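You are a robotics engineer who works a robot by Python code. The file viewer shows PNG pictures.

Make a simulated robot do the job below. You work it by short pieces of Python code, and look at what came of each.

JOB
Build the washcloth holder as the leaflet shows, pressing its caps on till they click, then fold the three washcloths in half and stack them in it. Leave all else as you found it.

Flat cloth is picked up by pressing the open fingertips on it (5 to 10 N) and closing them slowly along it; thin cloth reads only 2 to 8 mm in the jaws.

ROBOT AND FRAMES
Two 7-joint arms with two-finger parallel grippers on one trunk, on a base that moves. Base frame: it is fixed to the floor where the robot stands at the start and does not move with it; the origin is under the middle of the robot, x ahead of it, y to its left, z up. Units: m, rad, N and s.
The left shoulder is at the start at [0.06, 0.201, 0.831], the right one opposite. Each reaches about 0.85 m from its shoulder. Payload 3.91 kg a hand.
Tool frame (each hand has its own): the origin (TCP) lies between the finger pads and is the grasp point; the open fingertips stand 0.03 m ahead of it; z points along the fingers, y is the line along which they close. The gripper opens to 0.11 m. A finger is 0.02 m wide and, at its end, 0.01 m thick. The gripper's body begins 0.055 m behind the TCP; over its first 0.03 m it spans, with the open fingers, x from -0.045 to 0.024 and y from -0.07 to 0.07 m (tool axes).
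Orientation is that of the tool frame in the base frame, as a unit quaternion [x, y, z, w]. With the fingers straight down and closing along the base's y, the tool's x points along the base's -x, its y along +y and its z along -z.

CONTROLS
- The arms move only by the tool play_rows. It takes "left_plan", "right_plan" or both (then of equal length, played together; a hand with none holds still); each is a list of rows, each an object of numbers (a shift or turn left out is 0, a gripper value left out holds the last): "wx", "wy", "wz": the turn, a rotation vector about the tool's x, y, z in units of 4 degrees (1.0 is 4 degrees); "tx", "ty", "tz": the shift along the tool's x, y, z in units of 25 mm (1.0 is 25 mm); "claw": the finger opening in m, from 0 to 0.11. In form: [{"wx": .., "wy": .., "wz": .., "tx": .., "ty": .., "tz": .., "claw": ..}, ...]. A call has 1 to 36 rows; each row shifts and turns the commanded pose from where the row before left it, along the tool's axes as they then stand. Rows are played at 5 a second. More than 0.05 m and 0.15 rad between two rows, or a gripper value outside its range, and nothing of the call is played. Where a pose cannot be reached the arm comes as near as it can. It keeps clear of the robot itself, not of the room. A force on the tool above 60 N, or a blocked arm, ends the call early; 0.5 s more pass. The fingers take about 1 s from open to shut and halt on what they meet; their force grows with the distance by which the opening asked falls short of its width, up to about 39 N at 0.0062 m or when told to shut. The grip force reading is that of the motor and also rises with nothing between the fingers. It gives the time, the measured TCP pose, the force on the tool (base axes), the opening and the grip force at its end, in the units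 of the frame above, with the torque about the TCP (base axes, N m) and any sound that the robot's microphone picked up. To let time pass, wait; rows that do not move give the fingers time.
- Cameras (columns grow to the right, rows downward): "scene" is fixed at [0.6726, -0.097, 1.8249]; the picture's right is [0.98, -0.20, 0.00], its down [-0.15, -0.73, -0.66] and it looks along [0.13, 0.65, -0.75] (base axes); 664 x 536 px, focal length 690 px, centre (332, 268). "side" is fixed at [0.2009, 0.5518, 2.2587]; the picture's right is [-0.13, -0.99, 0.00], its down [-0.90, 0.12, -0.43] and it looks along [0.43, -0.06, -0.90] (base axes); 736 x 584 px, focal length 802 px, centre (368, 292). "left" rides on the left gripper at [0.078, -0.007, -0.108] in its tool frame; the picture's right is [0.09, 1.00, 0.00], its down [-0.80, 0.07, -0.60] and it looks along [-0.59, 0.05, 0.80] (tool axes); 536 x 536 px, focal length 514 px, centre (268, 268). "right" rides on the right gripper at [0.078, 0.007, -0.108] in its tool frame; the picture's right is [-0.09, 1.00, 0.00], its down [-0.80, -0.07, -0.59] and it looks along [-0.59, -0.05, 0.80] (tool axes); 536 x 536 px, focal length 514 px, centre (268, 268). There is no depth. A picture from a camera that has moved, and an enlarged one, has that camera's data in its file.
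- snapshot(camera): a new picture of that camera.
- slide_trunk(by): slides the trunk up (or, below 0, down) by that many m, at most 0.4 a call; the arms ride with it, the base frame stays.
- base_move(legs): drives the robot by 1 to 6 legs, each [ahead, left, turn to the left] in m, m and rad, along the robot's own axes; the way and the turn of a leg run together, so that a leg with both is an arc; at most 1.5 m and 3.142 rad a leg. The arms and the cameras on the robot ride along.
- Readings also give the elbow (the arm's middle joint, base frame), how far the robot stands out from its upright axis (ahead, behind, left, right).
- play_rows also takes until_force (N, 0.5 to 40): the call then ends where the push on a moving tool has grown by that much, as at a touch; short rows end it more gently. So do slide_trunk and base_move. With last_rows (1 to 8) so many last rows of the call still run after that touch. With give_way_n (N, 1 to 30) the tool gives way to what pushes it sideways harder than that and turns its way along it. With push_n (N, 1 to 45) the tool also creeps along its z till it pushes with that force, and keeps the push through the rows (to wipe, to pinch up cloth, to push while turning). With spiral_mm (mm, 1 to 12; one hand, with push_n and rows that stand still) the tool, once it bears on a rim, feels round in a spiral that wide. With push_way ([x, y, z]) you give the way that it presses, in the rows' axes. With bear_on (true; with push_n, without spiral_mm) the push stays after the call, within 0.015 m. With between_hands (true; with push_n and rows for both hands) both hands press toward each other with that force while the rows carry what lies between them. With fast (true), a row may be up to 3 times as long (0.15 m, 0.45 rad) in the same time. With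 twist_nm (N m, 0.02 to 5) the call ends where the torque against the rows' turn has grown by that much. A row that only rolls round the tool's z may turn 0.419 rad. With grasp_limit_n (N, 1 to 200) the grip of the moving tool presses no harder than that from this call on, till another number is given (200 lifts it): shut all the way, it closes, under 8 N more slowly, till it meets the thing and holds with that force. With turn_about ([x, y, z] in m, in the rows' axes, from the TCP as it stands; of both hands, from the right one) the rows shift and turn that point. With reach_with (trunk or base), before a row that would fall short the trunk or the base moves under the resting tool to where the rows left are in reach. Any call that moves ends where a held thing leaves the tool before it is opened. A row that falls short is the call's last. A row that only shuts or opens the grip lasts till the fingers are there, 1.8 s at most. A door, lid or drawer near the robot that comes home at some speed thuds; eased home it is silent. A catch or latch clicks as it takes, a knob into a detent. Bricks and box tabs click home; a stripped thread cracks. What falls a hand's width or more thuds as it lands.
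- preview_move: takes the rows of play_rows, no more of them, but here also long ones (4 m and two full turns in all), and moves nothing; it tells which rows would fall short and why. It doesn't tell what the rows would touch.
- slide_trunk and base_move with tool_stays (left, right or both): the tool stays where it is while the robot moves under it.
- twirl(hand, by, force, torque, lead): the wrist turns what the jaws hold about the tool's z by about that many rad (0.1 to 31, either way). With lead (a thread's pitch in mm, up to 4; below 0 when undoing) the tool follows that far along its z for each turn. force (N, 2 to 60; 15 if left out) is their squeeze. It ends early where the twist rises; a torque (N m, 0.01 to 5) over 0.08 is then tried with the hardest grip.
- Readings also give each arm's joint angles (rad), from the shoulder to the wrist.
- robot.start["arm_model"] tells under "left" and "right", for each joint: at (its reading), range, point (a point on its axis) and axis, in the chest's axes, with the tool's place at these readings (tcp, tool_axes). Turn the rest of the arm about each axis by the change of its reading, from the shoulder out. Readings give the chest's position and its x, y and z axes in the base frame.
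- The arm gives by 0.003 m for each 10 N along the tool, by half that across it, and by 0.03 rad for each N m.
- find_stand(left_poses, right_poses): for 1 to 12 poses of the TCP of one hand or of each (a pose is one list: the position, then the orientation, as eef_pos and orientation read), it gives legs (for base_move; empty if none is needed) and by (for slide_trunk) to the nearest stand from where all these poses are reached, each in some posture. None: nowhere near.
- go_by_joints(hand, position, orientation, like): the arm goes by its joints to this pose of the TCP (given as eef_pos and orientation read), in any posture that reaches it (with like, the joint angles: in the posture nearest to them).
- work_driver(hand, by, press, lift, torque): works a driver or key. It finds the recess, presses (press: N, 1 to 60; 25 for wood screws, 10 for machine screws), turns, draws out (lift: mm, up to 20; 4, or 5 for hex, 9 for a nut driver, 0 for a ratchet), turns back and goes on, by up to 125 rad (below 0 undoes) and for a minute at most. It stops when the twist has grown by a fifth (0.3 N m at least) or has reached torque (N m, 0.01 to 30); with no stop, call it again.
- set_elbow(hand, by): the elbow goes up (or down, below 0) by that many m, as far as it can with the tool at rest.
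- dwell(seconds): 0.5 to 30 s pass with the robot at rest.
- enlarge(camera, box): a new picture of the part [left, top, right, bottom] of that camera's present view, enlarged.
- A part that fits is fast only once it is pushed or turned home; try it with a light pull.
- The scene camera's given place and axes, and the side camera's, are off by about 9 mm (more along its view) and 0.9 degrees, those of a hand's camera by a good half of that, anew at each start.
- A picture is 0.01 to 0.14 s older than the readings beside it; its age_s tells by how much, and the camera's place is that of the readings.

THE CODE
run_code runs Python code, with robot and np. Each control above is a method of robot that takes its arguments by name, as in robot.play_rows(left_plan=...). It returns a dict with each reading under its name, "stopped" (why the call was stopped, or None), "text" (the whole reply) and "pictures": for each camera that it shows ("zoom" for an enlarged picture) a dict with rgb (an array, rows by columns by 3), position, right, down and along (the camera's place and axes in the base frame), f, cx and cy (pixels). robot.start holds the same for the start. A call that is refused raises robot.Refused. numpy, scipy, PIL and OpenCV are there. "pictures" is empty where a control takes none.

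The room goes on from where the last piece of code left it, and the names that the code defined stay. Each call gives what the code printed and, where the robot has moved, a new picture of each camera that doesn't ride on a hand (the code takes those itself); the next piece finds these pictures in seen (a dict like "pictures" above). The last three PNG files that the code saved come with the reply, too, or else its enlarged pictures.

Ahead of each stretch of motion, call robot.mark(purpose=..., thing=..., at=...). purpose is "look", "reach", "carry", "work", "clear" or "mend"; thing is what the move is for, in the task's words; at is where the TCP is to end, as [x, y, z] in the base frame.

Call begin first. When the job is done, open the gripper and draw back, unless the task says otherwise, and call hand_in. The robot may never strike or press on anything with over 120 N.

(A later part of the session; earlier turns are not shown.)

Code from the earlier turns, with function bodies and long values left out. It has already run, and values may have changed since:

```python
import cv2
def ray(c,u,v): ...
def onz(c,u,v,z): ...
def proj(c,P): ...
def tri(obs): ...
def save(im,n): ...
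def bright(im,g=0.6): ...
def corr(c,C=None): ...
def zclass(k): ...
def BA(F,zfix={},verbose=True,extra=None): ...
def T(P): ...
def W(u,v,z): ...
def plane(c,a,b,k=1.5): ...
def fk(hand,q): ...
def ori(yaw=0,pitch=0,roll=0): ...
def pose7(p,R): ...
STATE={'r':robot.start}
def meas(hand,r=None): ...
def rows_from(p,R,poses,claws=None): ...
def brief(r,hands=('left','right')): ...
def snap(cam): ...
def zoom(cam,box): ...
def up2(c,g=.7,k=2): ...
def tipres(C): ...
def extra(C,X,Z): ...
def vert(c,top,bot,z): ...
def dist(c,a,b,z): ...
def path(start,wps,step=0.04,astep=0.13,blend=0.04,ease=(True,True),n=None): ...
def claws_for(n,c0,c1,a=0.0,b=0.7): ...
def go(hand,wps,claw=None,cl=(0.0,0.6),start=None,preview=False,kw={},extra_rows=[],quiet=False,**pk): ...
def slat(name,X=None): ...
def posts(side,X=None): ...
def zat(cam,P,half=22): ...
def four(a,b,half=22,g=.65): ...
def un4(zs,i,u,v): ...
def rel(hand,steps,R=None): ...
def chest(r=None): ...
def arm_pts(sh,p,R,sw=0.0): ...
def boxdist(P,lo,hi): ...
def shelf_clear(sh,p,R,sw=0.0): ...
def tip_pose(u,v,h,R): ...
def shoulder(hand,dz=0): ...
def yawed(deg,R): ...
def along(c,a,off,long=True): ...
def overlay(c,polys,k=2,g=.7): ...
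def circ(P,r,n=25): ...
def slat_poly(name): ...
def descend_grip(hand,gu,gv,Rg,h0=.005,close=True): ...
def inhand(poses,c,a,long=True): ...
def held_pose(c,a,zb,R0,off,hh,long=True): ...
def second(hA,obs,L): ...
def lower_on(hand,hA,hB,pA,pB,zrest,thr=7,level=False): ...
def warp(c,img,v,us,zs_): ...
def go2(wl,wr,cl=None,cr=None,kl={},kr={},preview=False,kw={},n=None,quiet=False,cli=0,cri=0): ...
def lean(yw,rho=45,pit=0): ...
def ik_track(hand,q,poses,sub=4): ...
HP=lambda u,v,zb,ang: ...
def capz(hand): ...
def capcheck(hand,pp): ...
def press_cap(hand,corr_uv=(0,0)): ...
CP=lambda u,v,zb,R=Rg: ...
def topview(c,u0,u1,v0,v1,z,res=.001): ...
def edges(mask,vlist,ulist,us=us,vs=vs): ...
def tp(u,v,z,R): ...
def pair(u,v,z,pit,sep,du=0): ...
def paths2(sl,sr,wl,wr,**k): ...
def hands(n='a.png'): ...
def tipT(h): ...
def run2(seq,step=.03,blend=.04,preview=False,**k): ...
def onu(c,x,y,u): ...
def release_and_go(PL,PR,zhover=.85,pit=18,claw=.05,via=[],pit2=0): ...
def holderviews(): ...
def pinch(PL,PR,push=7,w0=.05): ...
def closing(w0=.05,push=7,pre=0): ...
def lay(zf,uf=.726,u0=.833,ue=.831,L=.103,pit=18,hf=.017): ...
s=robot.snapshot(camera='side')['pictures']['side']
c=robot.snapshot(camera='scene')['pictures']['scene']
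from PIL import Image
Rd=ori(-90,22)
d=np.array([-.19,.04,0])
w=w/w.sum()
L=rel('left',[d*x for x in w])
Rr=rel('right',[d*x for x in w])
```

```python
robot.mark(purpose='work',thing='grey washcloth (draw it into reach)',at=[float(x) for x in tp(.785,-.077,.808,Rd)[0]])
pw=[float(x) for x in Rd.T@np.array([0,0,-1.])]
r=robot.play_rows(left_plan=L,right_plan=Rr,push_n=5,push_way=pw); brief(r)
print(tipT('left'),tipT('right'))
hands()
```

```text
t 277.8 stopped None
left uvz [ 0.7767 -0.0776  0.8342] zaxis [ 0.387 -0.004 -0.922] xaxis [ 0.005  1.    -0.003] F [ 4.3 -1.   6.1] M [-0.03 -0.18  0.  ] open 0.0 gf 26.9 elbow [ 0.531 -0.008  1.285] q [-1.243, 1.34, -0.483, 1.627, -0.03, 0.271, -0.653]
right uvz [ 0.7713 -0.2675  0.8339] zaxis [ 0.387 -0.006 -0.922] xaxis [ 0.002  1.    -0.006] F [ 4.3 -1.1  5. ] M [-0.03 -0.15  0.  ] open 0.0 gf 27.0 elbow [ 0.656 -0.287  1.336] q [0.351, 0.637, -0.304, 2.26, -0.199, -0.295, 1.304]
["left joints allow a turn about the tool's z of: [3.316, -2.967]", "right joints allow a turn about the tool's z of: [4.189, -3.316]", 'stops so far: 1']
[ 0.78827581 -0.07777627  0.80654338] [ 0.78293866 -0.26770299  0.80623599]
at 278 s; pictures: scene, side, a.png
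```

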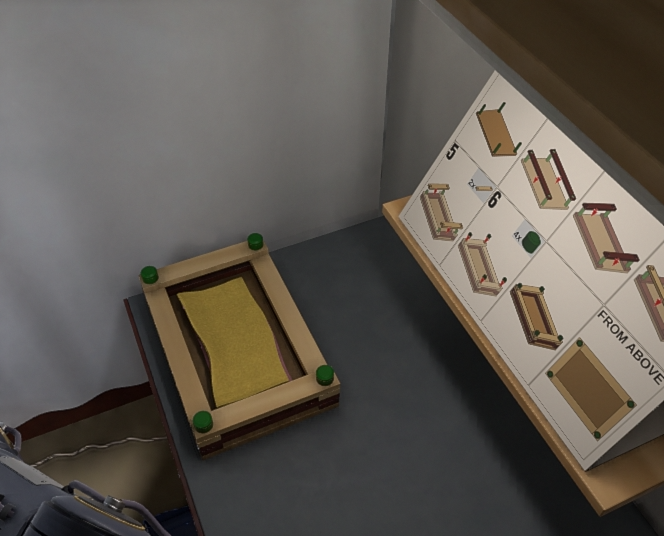

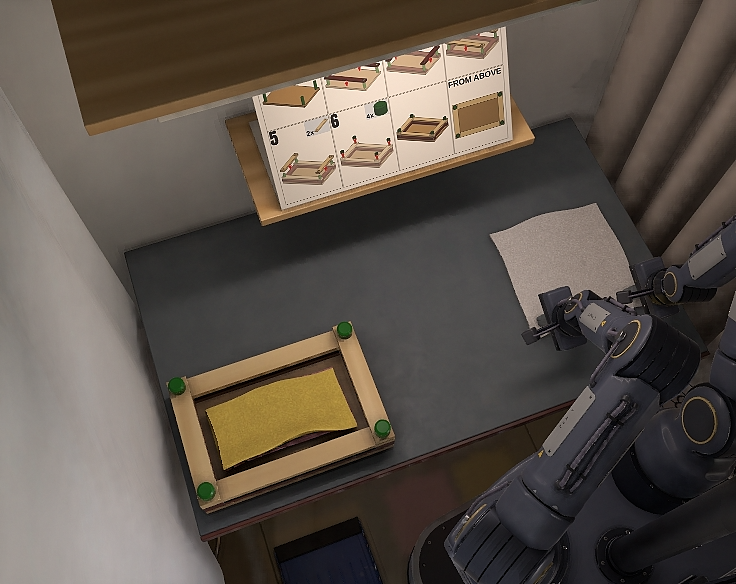

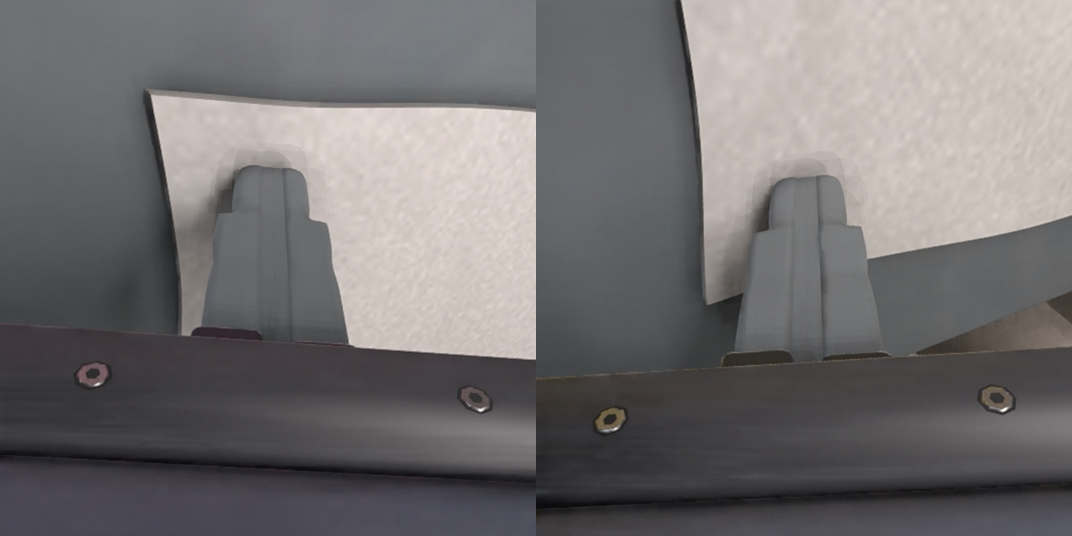

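```python
zs=zoom('side',[470,180,690,380]); 
cl_,cr_=snap('left'),snap('right')
ims=[]
for c in (zs,cl_,cr_):
    im,us,vs=topview(c,.70,1.08,-.36,0.0,.805)
    im=bright(im,.8).copy()
    for u in np.arange(.70,1.081,.05):
        i=int(round((1.08-u)*1000)); cv2.line(im,(0,i),(8,i),(255,0,0),1); cv2.putText(im,'%.2f'%u,(10,i+4),0,.35,(255,255,0),1)
    for v in np.arange(-.35,0.01,.05):
        j=int(round((0-v)*1000)); cv2.line(im,(j,0),(j,8),(255,0,0),1); cv2.putText(im,'%.2f'%v,(j-14,20),0,.3,(255,255,0),1)
    ims.append(im)
save(cv2.resize(np.hstack(ims),None,fx=1.4,fy=1.4),'a.png')
im,us,vs=topview(zs,.70,1.08,-.36,0.0,.805)
g=cv2.GaussianBlur(im.astype(np.float32),(0,0),1.2)
print(g[150,150],g[30,30])
m=edges((g[...,0]>100)&(g[...,0]>g[...,2]),[-.07,-.085,-.1,-.15,-.2,-.25,-.27,-.28,-.29],[.8,.85,.88,.89,.9,.95,.99],us,vs)
```

```text
[129.29169  116.790535 108.74219 ] [56.7714   55.045704 56.34016 ]
 v -0.07 u 0.797 1.004 mid 0.9005
 v -0.085 u 0.803 1.004 mid 0.9035
 v -0.1 u 0.845 1.003 mid 0.924
 v -0.15 u 0.844 1.01 mid 0.927
 v -0.2 u 0.82 1.011 mid 0.9155
 v -0.25 u 0.796 1.002 mid 0.899
 v -0.27 u 0.801 1.0 mid 0.9005
 v -0.28 u 0.8 0.999 mid 0.8995
 v -0.29 u 0.802 0.999 mid 0.9005
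 u 0.8 v -0.285 -0.053 mid -0.169
 u 0.85 v -0.304 -0.056 mid -0.18
 u 0.88 v -0.308 -0.059 mid -0.1835
 u 0.89 v -0.308 -0.06 mid -0.184
 u 0.9 v -0.309 -0.061 mid -0.185
 u 0.95 v -0.307 -0.065 mid -0.186
 u 0.99 v -0.307 -0.063 mid -0.185
at 278 s; pictures: a.png
```

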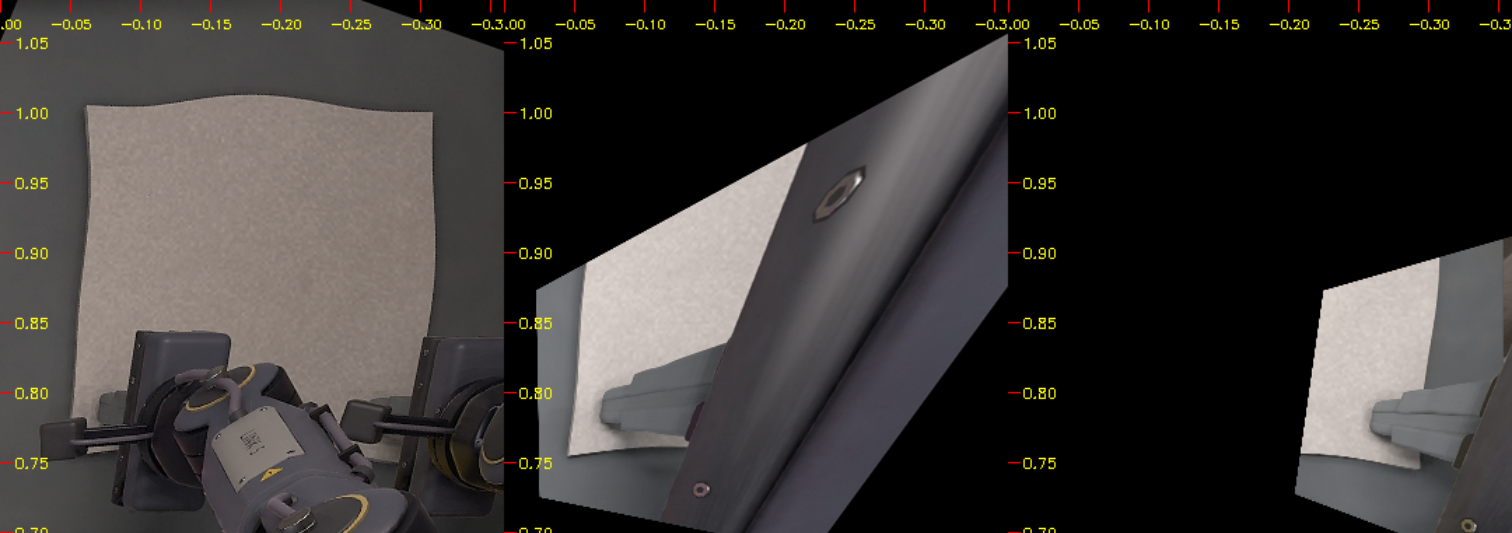

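```python
PL=(.8815,-.086); PR=(.876,-.276)
yaw=np.degrees(np.arctan2(-(PL[0]-PR[0]),PL[1]-PR[1])); Rv=yawed(yaw,ori(-90)); print(yaw)
robot.mark(purpose='reach',thing='grey washcloth',at=[float(x) for x in tp(*PL,.8045,Rv)[0]])
tl,tr=tipT('left'),tipT('right')
wl=[tp(tl[0],tl[1],.835,ori(-90,19)),tp(*PL,.835,Rv),tp(*PL,.8045,Rv)]
wr=[tp(tr[0],tr[1],.835,ori(-90,19)),tp(*PR,.835,Rv),tp(*PR,.8045,Rv)]
k=dict(step=.018,blend=.02,astep=.09)
r=go2(wl,wr,cl=.05,cr=.05,kl=k,kr=k,cli=2,cri=2,preview=True)
if 'every row' in r['text']:
    r=go2(wl,wr,cl=.05,cr=.05,kl=k,kr=k,cli=2,cri=2)
    print(tipT('left'),tipT('right')); hands()
```

```text
-1.6580990072159527
12 every row is in reach
t 280.4 stopped None
left uvz [ 0.8803 -0.0847  0.8335] zaxis [-0.007  0.002 -1.   ] xaxis [0.025 1.    0.002] F [0.8 0.  5.3] M [-0.02 -0.06 -0.02] open 0.05 gf 0.1 elbow [0.661 0.066 1.204] q [-0.768, 1.504, -0.234, 0.855, -0.028, 1.026, -0.998]
right uvz [ 0.8747 -0.2753  0.8332] zaxis [-0.009  0.005 -1.   ] xaxis [0.027 1.    0.005] F [-2.2  0.1  6.7] M [-0.01 -0.02  0.04] open 0.0507 gf 0.1 elbow [ 0.71  -0.237  1.302] q [0.169, 0.836, -0.387, 1.62, -0.056, 0.59, 1.37]
["left joints allow a turn about the tool's z of: [2.269, -4.363]", "right joints allow a turn about the tool's z of: [2.443, -5.061]", 'stops so far: 1']
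[ 0.88008569 -0.08462925  0.80350078] [ 0.874422   -0.2751618   0.80320174]
at 280 s; pictures: scene, side, a.png
```

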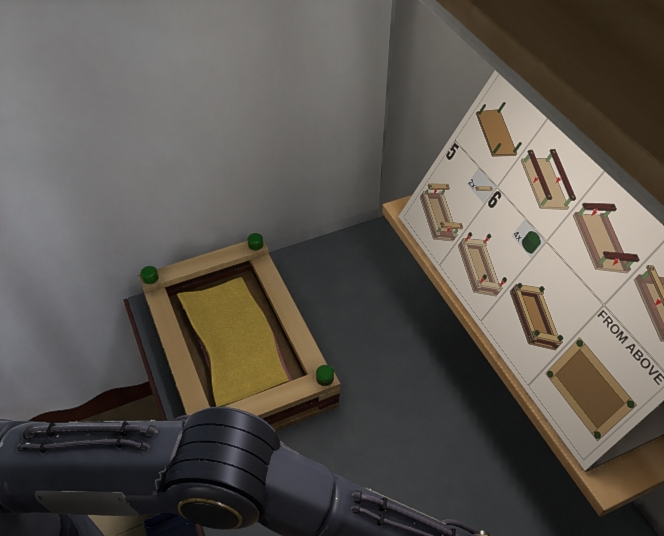

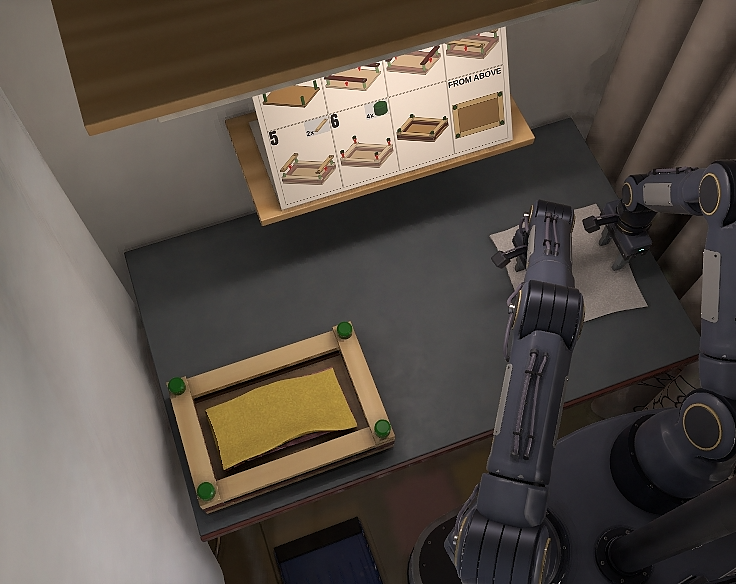

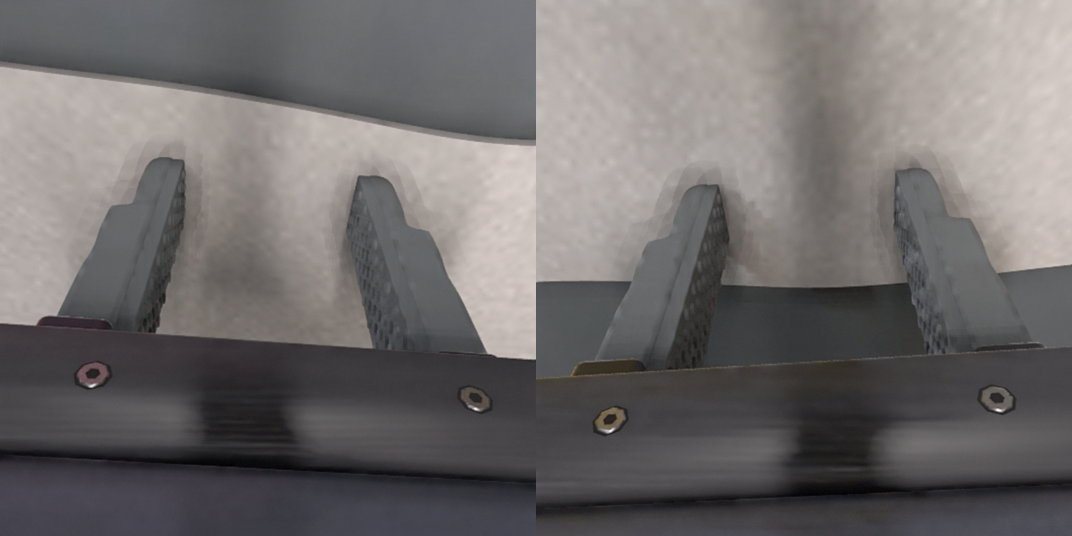

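```python
robot.mark(purpose='work',thing='grey washcloth (pinch its centre line)',at=[float(x) for x in meas('left')[0]])
r=closing(.05,7,pre=2)
print(tipT('left'),tipT('right')); hands()
```

```text
t 283.4 stopped stopped in row 5 (right hand): the held thing left the tool; the commanded pose is now the measured one
left uvz [ 0.8795 -0.0855  0.8354] zaxis [-0.006  0.001 -1.   ] xaxis [0.026 1.    0.001] F [1.3 0.  1.9] M [ 0.02 -0.01  0.08] open 0.0254 gf 0.1 elbow [0.66  0.067 1.204] q [-0.768, 1.501, -0.232, 0.857, -0.031, 1.025, -0.998]
right uvz [ 0.8767 -0.2757  0.8343] zaxis [-0.012  0.003 -1.   ] xaxis [0.029 1.    0.003] F [-1.2  0.6  2. ] M [ 0.05  0.05 -0.01] open 0.0291 gf 0.0 elbow [ 0.707 -0.239  1.299] q [0.162, 0.836, -0.393, 1.614, -0.056, 0.597, 1.374]
["left joints allow a turn about the tool's z of: [2.269, -4.363]", "right joints allow a turn about the tool's z of: [2.443, -5.061]", 'stops so far: 1', 'stopped in row 5 (right hand): the held thing left the tool; the commanded pose is now the measured one']
[ 0.87932013 -0.08552242  0.80540048] [ 0.8763017  -0.27557169  0.80430246]
at 283 s; pictures: scene, side, a.png
```

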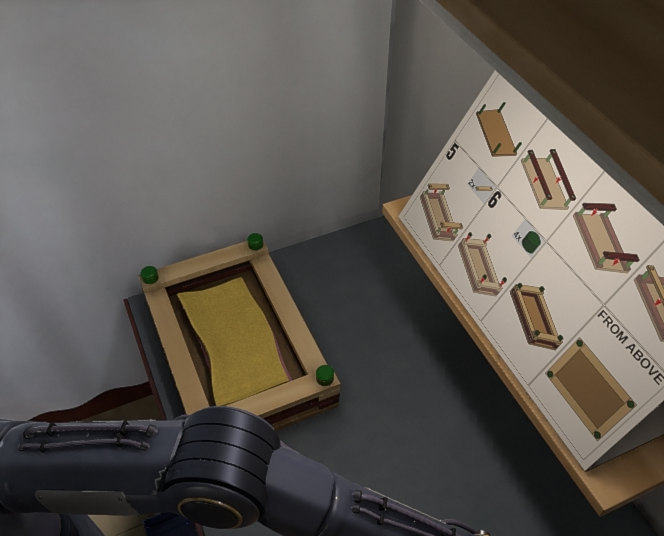

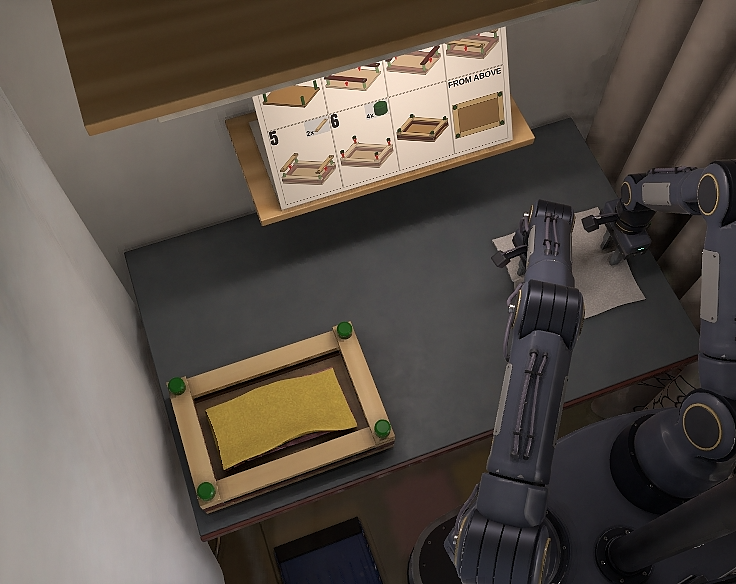

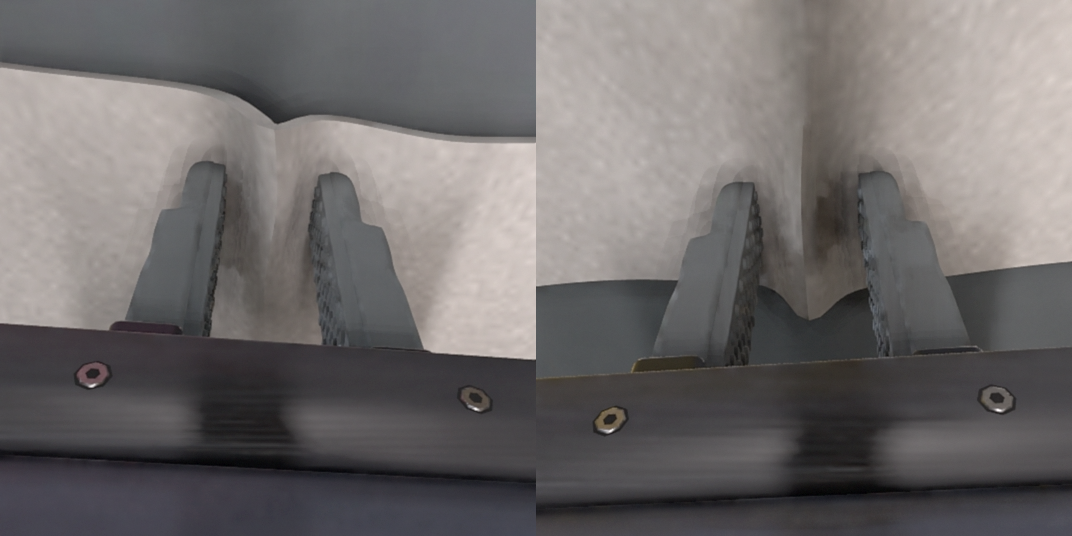

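```python
rows=[dict(),dict(claw=0.0),dict()]
r=robot.play_rows(left_plan=[dict(x) for x in rows],right_plan=[dict(x) for x in rows],push_n=6); brief(r)
print(tipT('left'),tipT('right')); hands()
```

```text
t 286.1 stopped None
left uvz [ 0.8798 -0.0858  0.8346] zaxis [-0.011  0.001 -1.   ] xaxis [0.026 1.    0.001] F [-0.1 -0.3  7.5] M [0.02 0.07 0.03] open 0.0047 gf 38.9 elbow [0.66  0.066 1.202] q [-0.764, 1.51, -0.23, 0.843, -0.031, 1.033, -0.998]
right uvz [ 0.8775 -0.2753  0.8338] zaxis [-0.003 -0.002 -1.   ] xaxis [ 0.029  1.    -0.003] F [1.3 0.2 4.7] M [-0.03 -0.01  0.  ] open 0.0049 gf 39.1 elbow [ 0.709 -0.235  1.302] q [0.159, 0.84, -0.396, 1.614, -0.056, 0.588, 1.379]
["left joints allow a turn about the tool's z of: [2.269, -4.363]", "right joints allow a turn about the tool's z of: [2.443, -5.061]", 'stops so far: 1']
[ 0.87949883 -0.08578372  0.80460192] [ 0.87737245 -0.27539842  0.80380024]
at 286 s; pictures: scene, side, a.png
```

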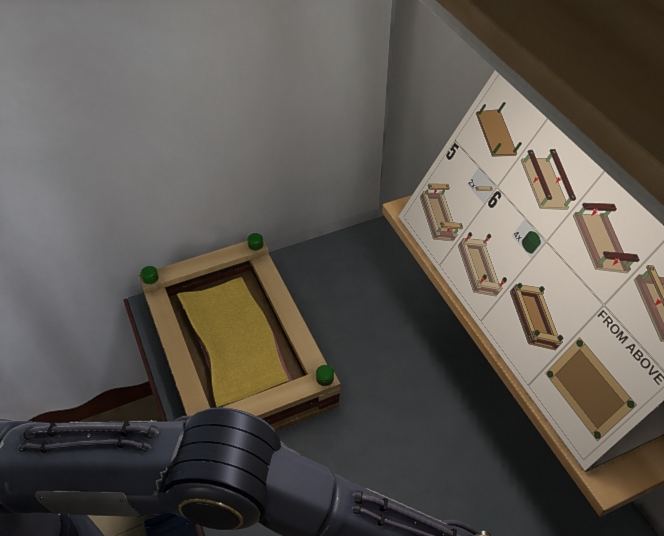

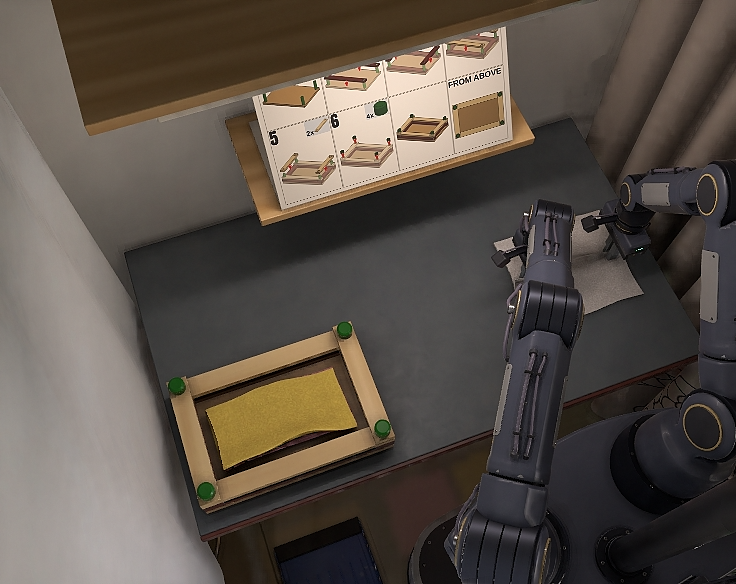

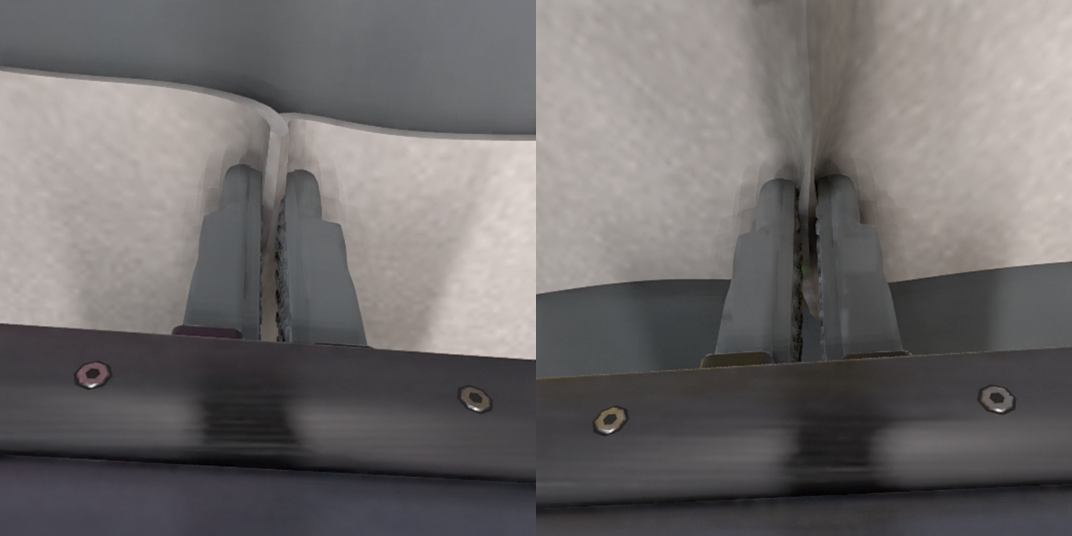

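```python
tl,tr=tipT('left'),tipT('right'); sep=float(tl[1]-tr[1]); mid=(tl+tr)/2; VC=.469; print(sep,mid)
s1=[pair(mid[0],mid[1]+.002,.90,0,sep,du=(tl-tr)[0]),pair(mid[0]-.02,mid[1]+.02,.96,3,sep)]
s2=[pair(.775,.10,1.0,8,sep),pair(.79,VC-.005,1.0,18,sep),pair(.82,VC,.965,18,sep)]
s3=lay(.8405)
sl,sr=meas('left'),meas('right')
allL,allR=[],[]
for s,k in ((s1,dict(step=.024)),(s2,dict(step=.034,blend=.04)),(s3,dict(step=.014,blend=.008))):
    pl,pr=paths2(sl,sr,[x[0] for x in s],[x[1] for x in s],**k); allL+=pl; allR+=pr; sl,sr=pl[-1],pr[-1]; print(len(pl))
r=STATE['r']
for h,P in (('left',allL),('right',allR)):
    o=ik_track(h,r[h+'_joint angles'],P)
    for i in range(0,len(o),5): print(h,i,o[i][0].round(2),o[i][1].round(3))
    print(h,'end',o[-1][0].round(2))
seq=s1+s2+s3
L=rows_from(*meas('left'),[x[0] for x in seq]); Rr=rows_from(*meas('right'),[x[1] for x in seq])
print(robot.preview_move(left_plan=L,right_plan=Rr)['text'])
```

```text
0.18961469729370867 [ 0.87843564 -0.18059107  0.80420108]
10
23
15
left 0 [-0.77  1.49 -0.23  0.85 -0.03  1.04 -1.  ] [0.66  0.065 1.206]
left 5 [-0.82  1.29 -0.24  0.94 -0.03  1.15 -0.97] [0.636 0.08  1.271]
left 10 [-0.87  1.1  -0.27  1.14 -0.06  1.1  -0.97] [0.605 0.103 1.324]
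left 15 [-0.81  0.71 -0.35  1.68 -0.15  0.87 -1.11] [0.551 0.199 1.397]
left 20 [-0.6   0.4  -0.46  1.93 -0.25  0.76 -1.39] [0.492 0.291 1.42 ]
left 25 [-0.17  0.33 -0.47  1.81 -0.12  0.72 -1.94] [0.484 0.345 1.409]
left 30 [ 0.25  0.48 -0.39  1.48  0.14  0.79 -2.4 ] [0.52  0.397 1.371]
left 35 [ 0.28  0.61 -0.36  1.41  0.17  0.73 -2.41] [0.553 0.409 1.344]
left 40 [ 0.38  0.53 -0.33  1.62  0.21  0.6  -2.54] [0.525 0.419 1.354]
left 45 [ 0.53  0.56 -0.25  1.73  0.27  0.45 -2.7 ] [0.517 0.442 1.341]
left end [ 0.56  0.57 -0.23  1.74  0.29  0.42 -2.73]
right 0 [ 0.15  0.82 -0.4   1.62 -0.06  0.6   1.38] [ 0.707 -0.237  1.304]
right 5 [ 0.03  0.6  -0.44  1.66 -0.11  0.79  1.4 ] [ 0.65  -0.233  1.362]
right 10 [-0.11  0.44 -0.48  1.76 -0.17  0.83  1.5 ] [ 0.601 -0.229  1.394]
right 15 [-0.54  0.39 -0.47  1.97 -0.29  0.78  2.01] [ 0.562 -0.19   1.418]
right 20 [-0.89  0.57 -0.39  1.86 -0.28  0.82  2.43] [ 0.556 -0.11   1.417]
right 25 [-1.04  0.93 -0.33  1.41 -0.22  0.96  2.63] [0.562 0.007 1.372]
right 30 [-1.04  1.36 -0.3   0.7  -0.2   1.24  2.69] [0.577 0.105 1.266]
right 35 [-0.98  1.47 -0.3   0.6  -0.2   1.21  2.67] [0.597 0.114 1.23 ]
right 40 [-1.09  1.41 -0.3   0.86 -0.2   1.06  2.79] [0.562 0.119 1.255]
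right 45 [-1.16  1.45 -0.3   0.98 -0.19  0.94  2.88] [0.54  0.131 1.246]
right end [-1.17  1.46 -0.3   0.99 -0.19  0.92  2.9 ]
every row is in reach
at 286 s; pictures: scene, side
```

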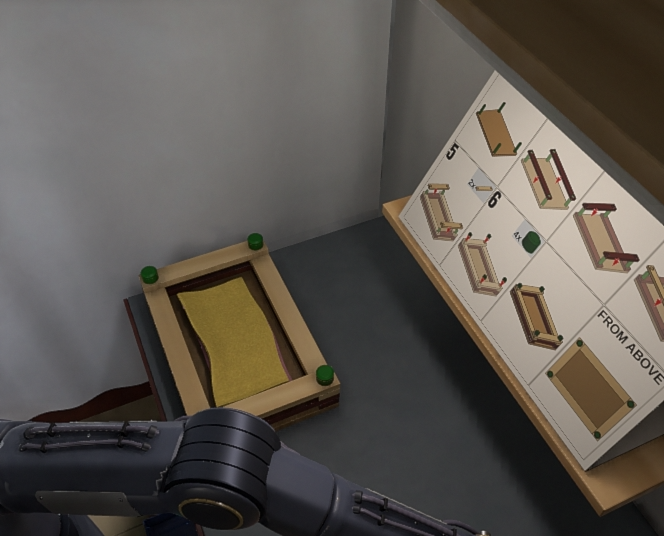

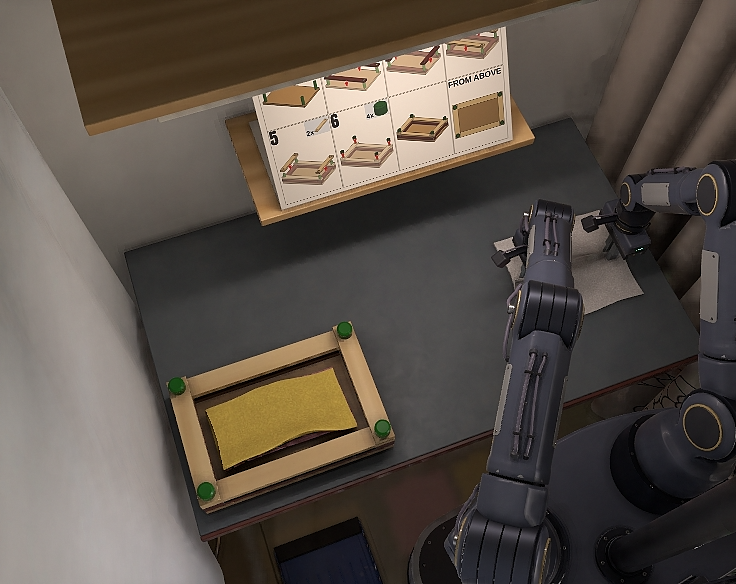

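```python
robot.mark(purpose='work',thing='grey washcloth (fold in half)',at=[float(x) for x in s1[-1][0][0]])
r=run2(s1,step=.024)
print(tipT('left'),tipT('right')); hands()
```

```text
t 288.5 stopped None
left uvz [ 0.8559 -0.0635  0.9871] zaxis [ 0.051 -0.003 -0.999] xaxis [ 0.005  1.    -0.003] F [ 0.9 -0.2  0.1] M [ 0.02  0.07 -0.06] open 0.0047 gf 39.4 elbow [0.611 0.1   1.32 ] q [-0.867, 1.129, -0.244, 1.105, -0.073, 1.112, -0.949]
right uvz [ 0.8567 -0.2578  0.9885] zaxis [ 0.039  0.008 -0.999] xaxis [0.003 1.    0.009] F [0.2 0.6 0.9] M [ 0.02  0.08 -0.03] open 0.0048 gf 38.6 elbow [ 0.604 -0.23   1.393] q [-0.077, 0.452, -0.48, 1.731, -0.147, 0.846, 1.452]
["left joints allow a turn about the tool's z of: [2.443, -4.538]", "right joints allow a turn about the tool's z of: [2.269, -4.887]", 'stops so far: 1']
[ 0.85743616 -0.06358834  0.95713904] [ 0.85785501 -0.25754379  0.95852429]
at 289 s; pictures: scene, side, a.png
```

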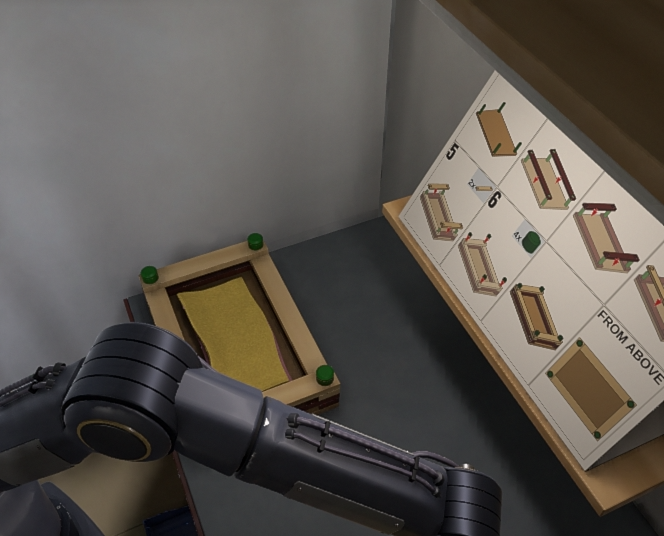

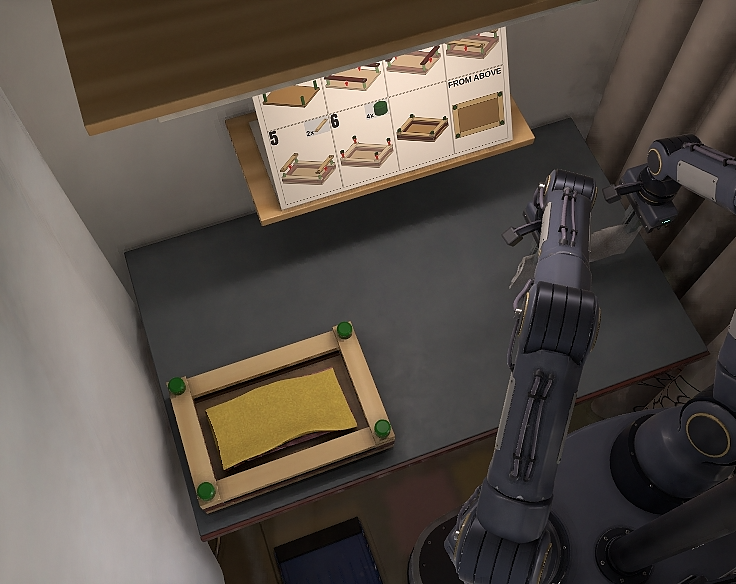

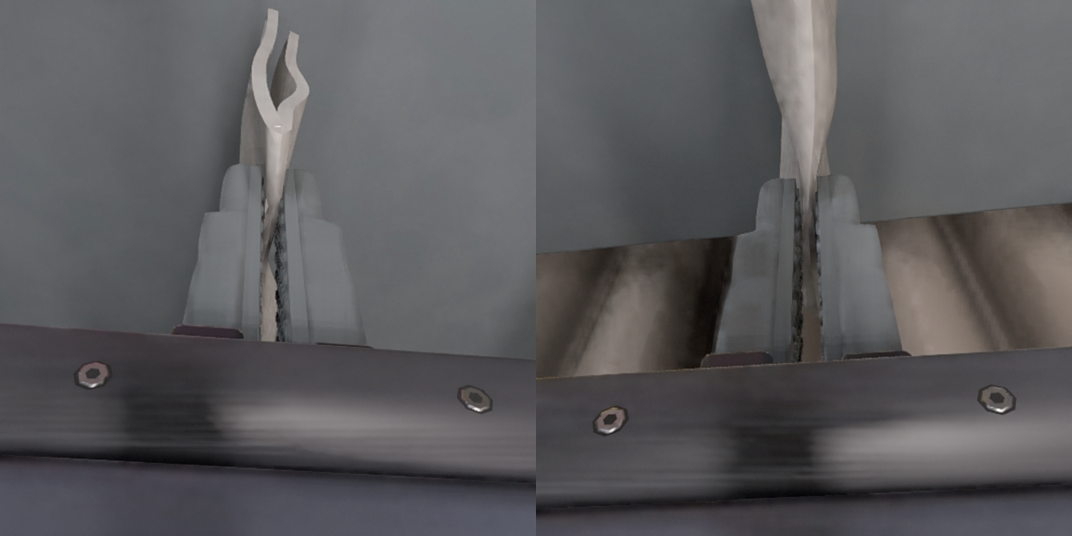

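```python
robot.mark(purpose='carry',thing='folded grey washcloth into the holder',at=[float(x) for x in lay(.8405)[-1][0][0]])
r=run2(s2,step=.034,blend=.04)
print(tipT('left'),tipT('right')); hands(); z,z2=holderviews()
```

```text
t 294.4 stopped None
left uvz [0.8088 0.5627 0.9923] zaxis [ 0.312 -0.    -0.95 ] xaxis [-0.002  1.    -0.001] F [ 0.  -0.3  0.5] M [0.02 0.11 0.  ] open 0.0046 gf 38.8 elbow [0.534 0.405 1.359] q [0.265, 0.534, -0.356, 1.461, 0.138, 0.749, -2.386]
right uvz [0.8066 0.3746 0.9901] zaxis [ 0.313 -0.001 -0.95 ] xaxis [-0.009  1.    -0.004] F [0.1 0.1 1. ] M [-0.01  0.15  0.02] open 0.0045 gf 38.5 elbow [0.582 0.112 1.254] q [-1.023, 1.405, -0.323, 0.677, -0.18, 1.203, 2.674]
["left joints allow a turn about the tool's z of: [1.222, -5.061]", "right joints allow a turn about the tool's z of: [0.349, -5.934]", 'stops so far: 1']
[0.81810458 0.56273948 0.96379571] [0.81598036 0.37461628 0.96160826]
at 295 s; pictures: scene, side, a.png, b.png, c.png
```

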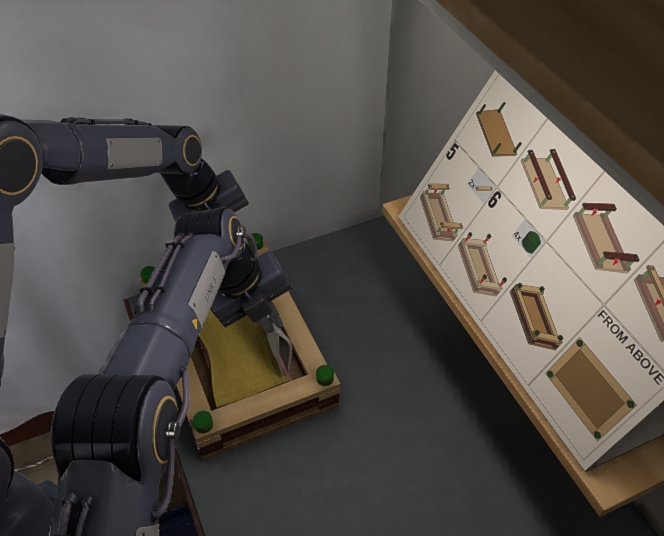

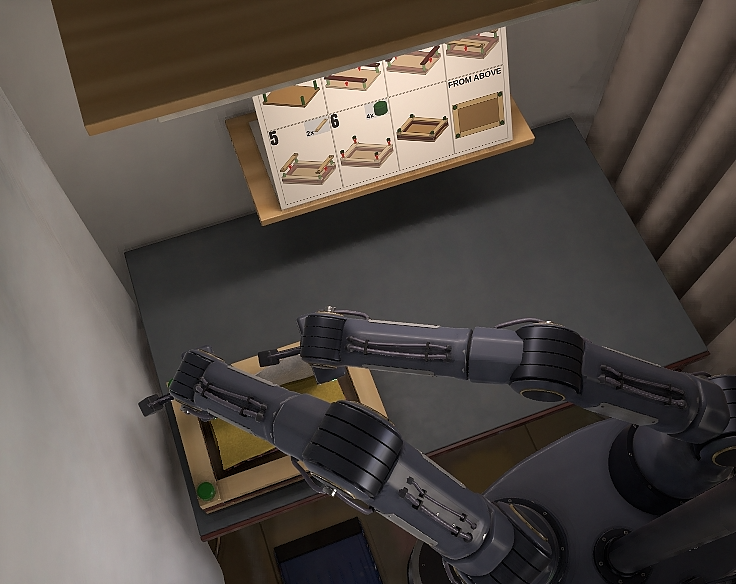

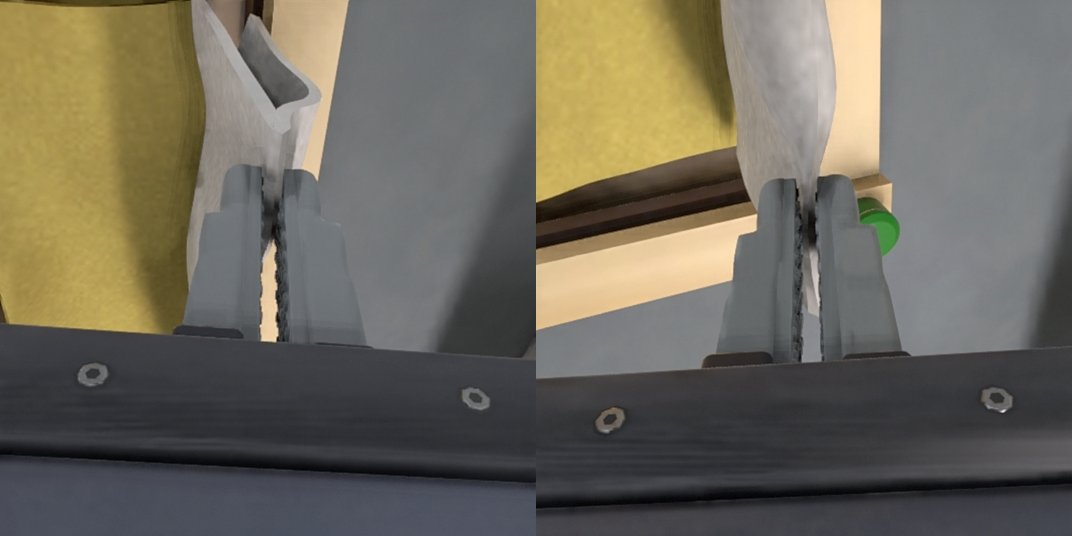

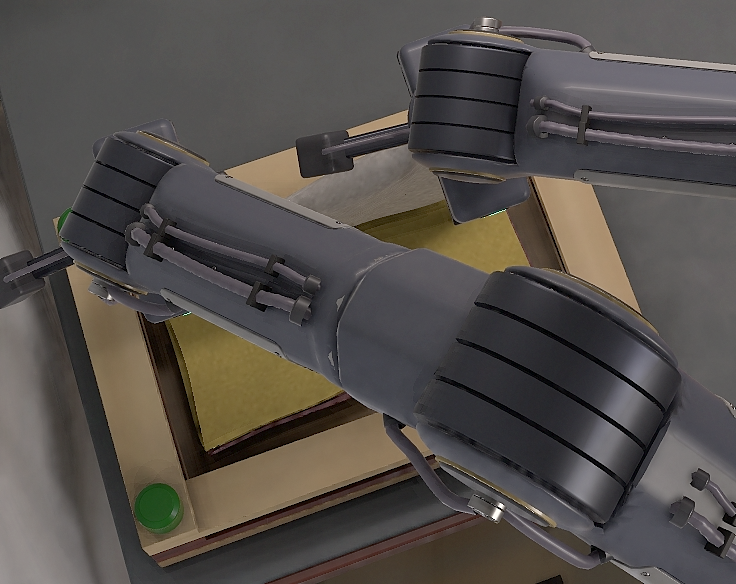

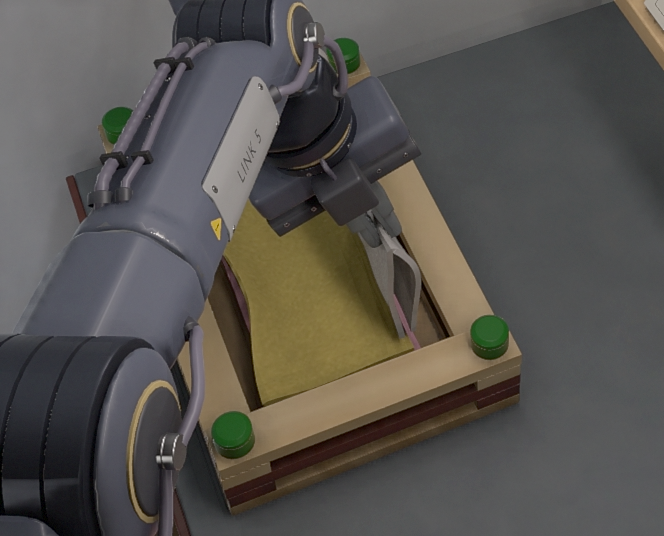

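```python
zc=zoom('scene',[245,310,325,400]); zl=zoom('left',[150,0,350,200]); zr=zoom('right',[130,0,380,250])
save(np.hstack([bright(cv2.resize(x['rgb'],(x['rgb'].shape[1]*536//x['rgb'].shape[0],536)),.75) for x in (zc,zl,zr)]),'a.png')
print(zc['rgb'].shape,zl['rgb'].shape)
```

```text
(536, 664, 3) (536, 536, 3)
at 295 s; pictures: a.png
```

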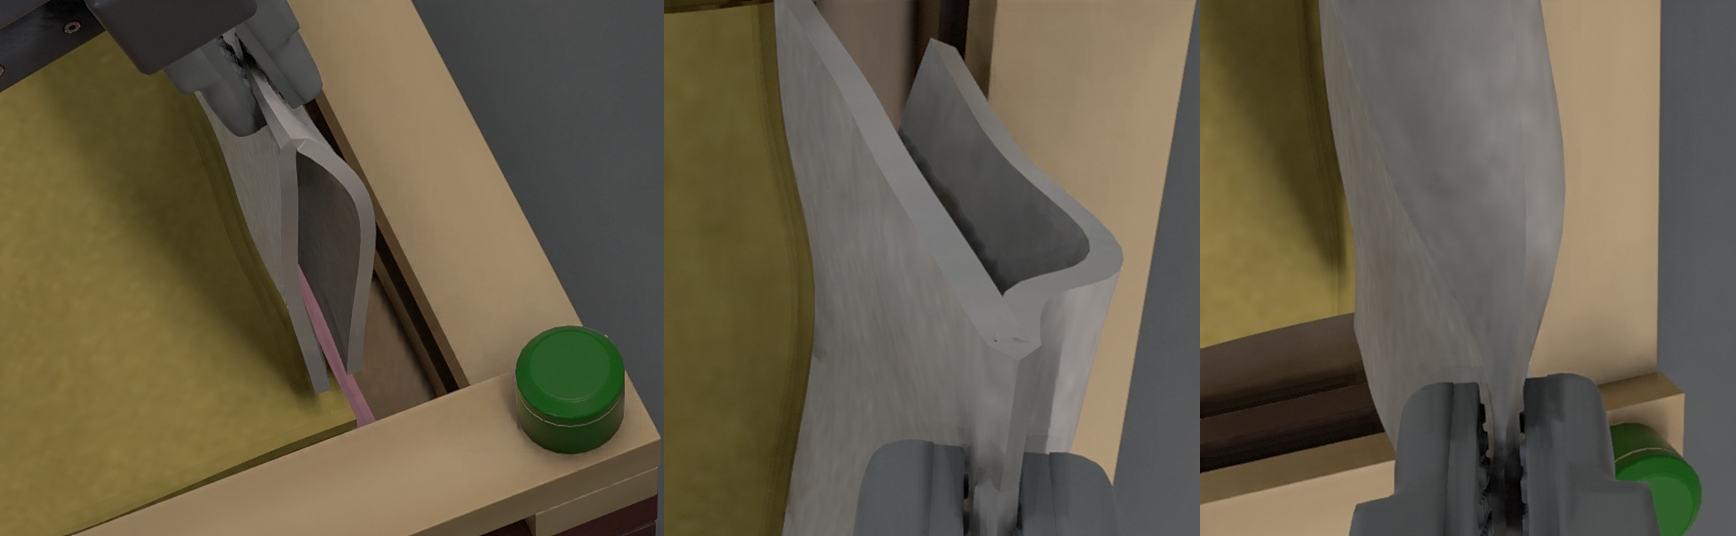

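```python
X,res=tri([(zc,316,392),(zr,156,327)]); print('near right corner',T(X).round(4),np.round(res,4))
for z_ in (.838,.845,.852):
    print(z_,'near R',T(onz(zc,320,392,z_)).round(3),'far R',T(onz(zc,354,375,z_)).round(3),'far L',T(onz(zl,280,43,z_)).round(3),'near L(top of view)',T(onz(zl,125,0,z_)).round(3),'near R (hand)',T(onz(zr,156,327,z_)).round(3))
for z_ in (.83,.836):
    print('yellow far right',T(onz(zc,355,418,z_)).round(3),'yellow left edge',T(onz(zl,100,5,z_)).round(3), 'yellow right edge (hand)',T(onz(zr,150,313,z_)).round(3))
```

```text
near right corner [0.8116 0.3545 0.8632] [0.001 0.001]
0.838 near R [0.816 0.369 0.838] far R [0.827 0.371 0.838] far L [0.852 0.59  0.838] near L(top of view) [0.824 0.596 0.838] near R (hand) [0.816 0.344 0.838]
0.845 near R [0.815 0.365 0.845] far R [0.826 0.367 0.845] far L [0.85  0.592 0.845] near L(top of view) [0.823 0.597 0.845] near R (hand) [0.815 0.347 0.845]
0.852 near R [0.814 0.361 0.852] far R [0.824 0.362 0.852] far L [0.847 0.593 0.852] near L(top of view) [0.821 0.599 0.852] near R (hand) [0.814 0.35  0.852]
yellow far right [0.824 0.362 0.83 ] yellow left edge [0.821 0.594 0.83 ] yellow right edge (hand) [0.817 0.344 0.83 ]
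yellow far right [0.822 0.359 0.836] yellow left edge [0.82  0.595 0.836] yellow right edge (hand) [0.816 0.347 0.836]
at 295 s; pictures: none, as the robot has not moved
```

```python
s3=lay(.8405,uf=.724,u0=.826,ue=.825)
robot.mark(purpose='carry',thing='folded grey washcloth onto the stack',at=[float(x) for x in s3[-1][0][0]])
r=run2(s3,step=.014,blend=.008)
print(tipT('left'),tipT('right')); hands(); z,z2=holderviews()
```

```text
t 298.0 stopped None
left uvz [0.7148 0.5618 0.8875] zaxis [ 0.314 -0.003 -0.949] xaxis [-0.     1.    -0.004] F [0.4 0.  0.2] M [ 0.01  0.05 -0.02] open 0.0046 gf 39.4 elbow [0.511 0.45  1.338] q [0.578, 0.555, -0.197, 1.766, 0.251, 0.401, -2.704]
right uvz [0.7164 0.3763 0.886 ] zaxis [ 0.311 -0.006 -0.95 ] xaxis [ 0.     1.    -0.006] F [-0.3  0.1  0.1] M [0.02 0.03 0.  ] open 0.0045 gf 39.4 elbow [0.528 0.138 1.246] q [-1.197, 1.464, -0.356, 1.002, -0.129, 0.904, 2.868]
["left joints allow a turn about the tool's z of: [1.396, -4.887]", "right joints allow a turn about the tool's z of: [0.349, -6.283]", 'stops so far: 1']
[0.72424032 0.56169944 0.85902144] [0.72574123 0.37615918 0.85748872]
at 298 s; pictures: scene, side, a.png, b.png, c.png
```

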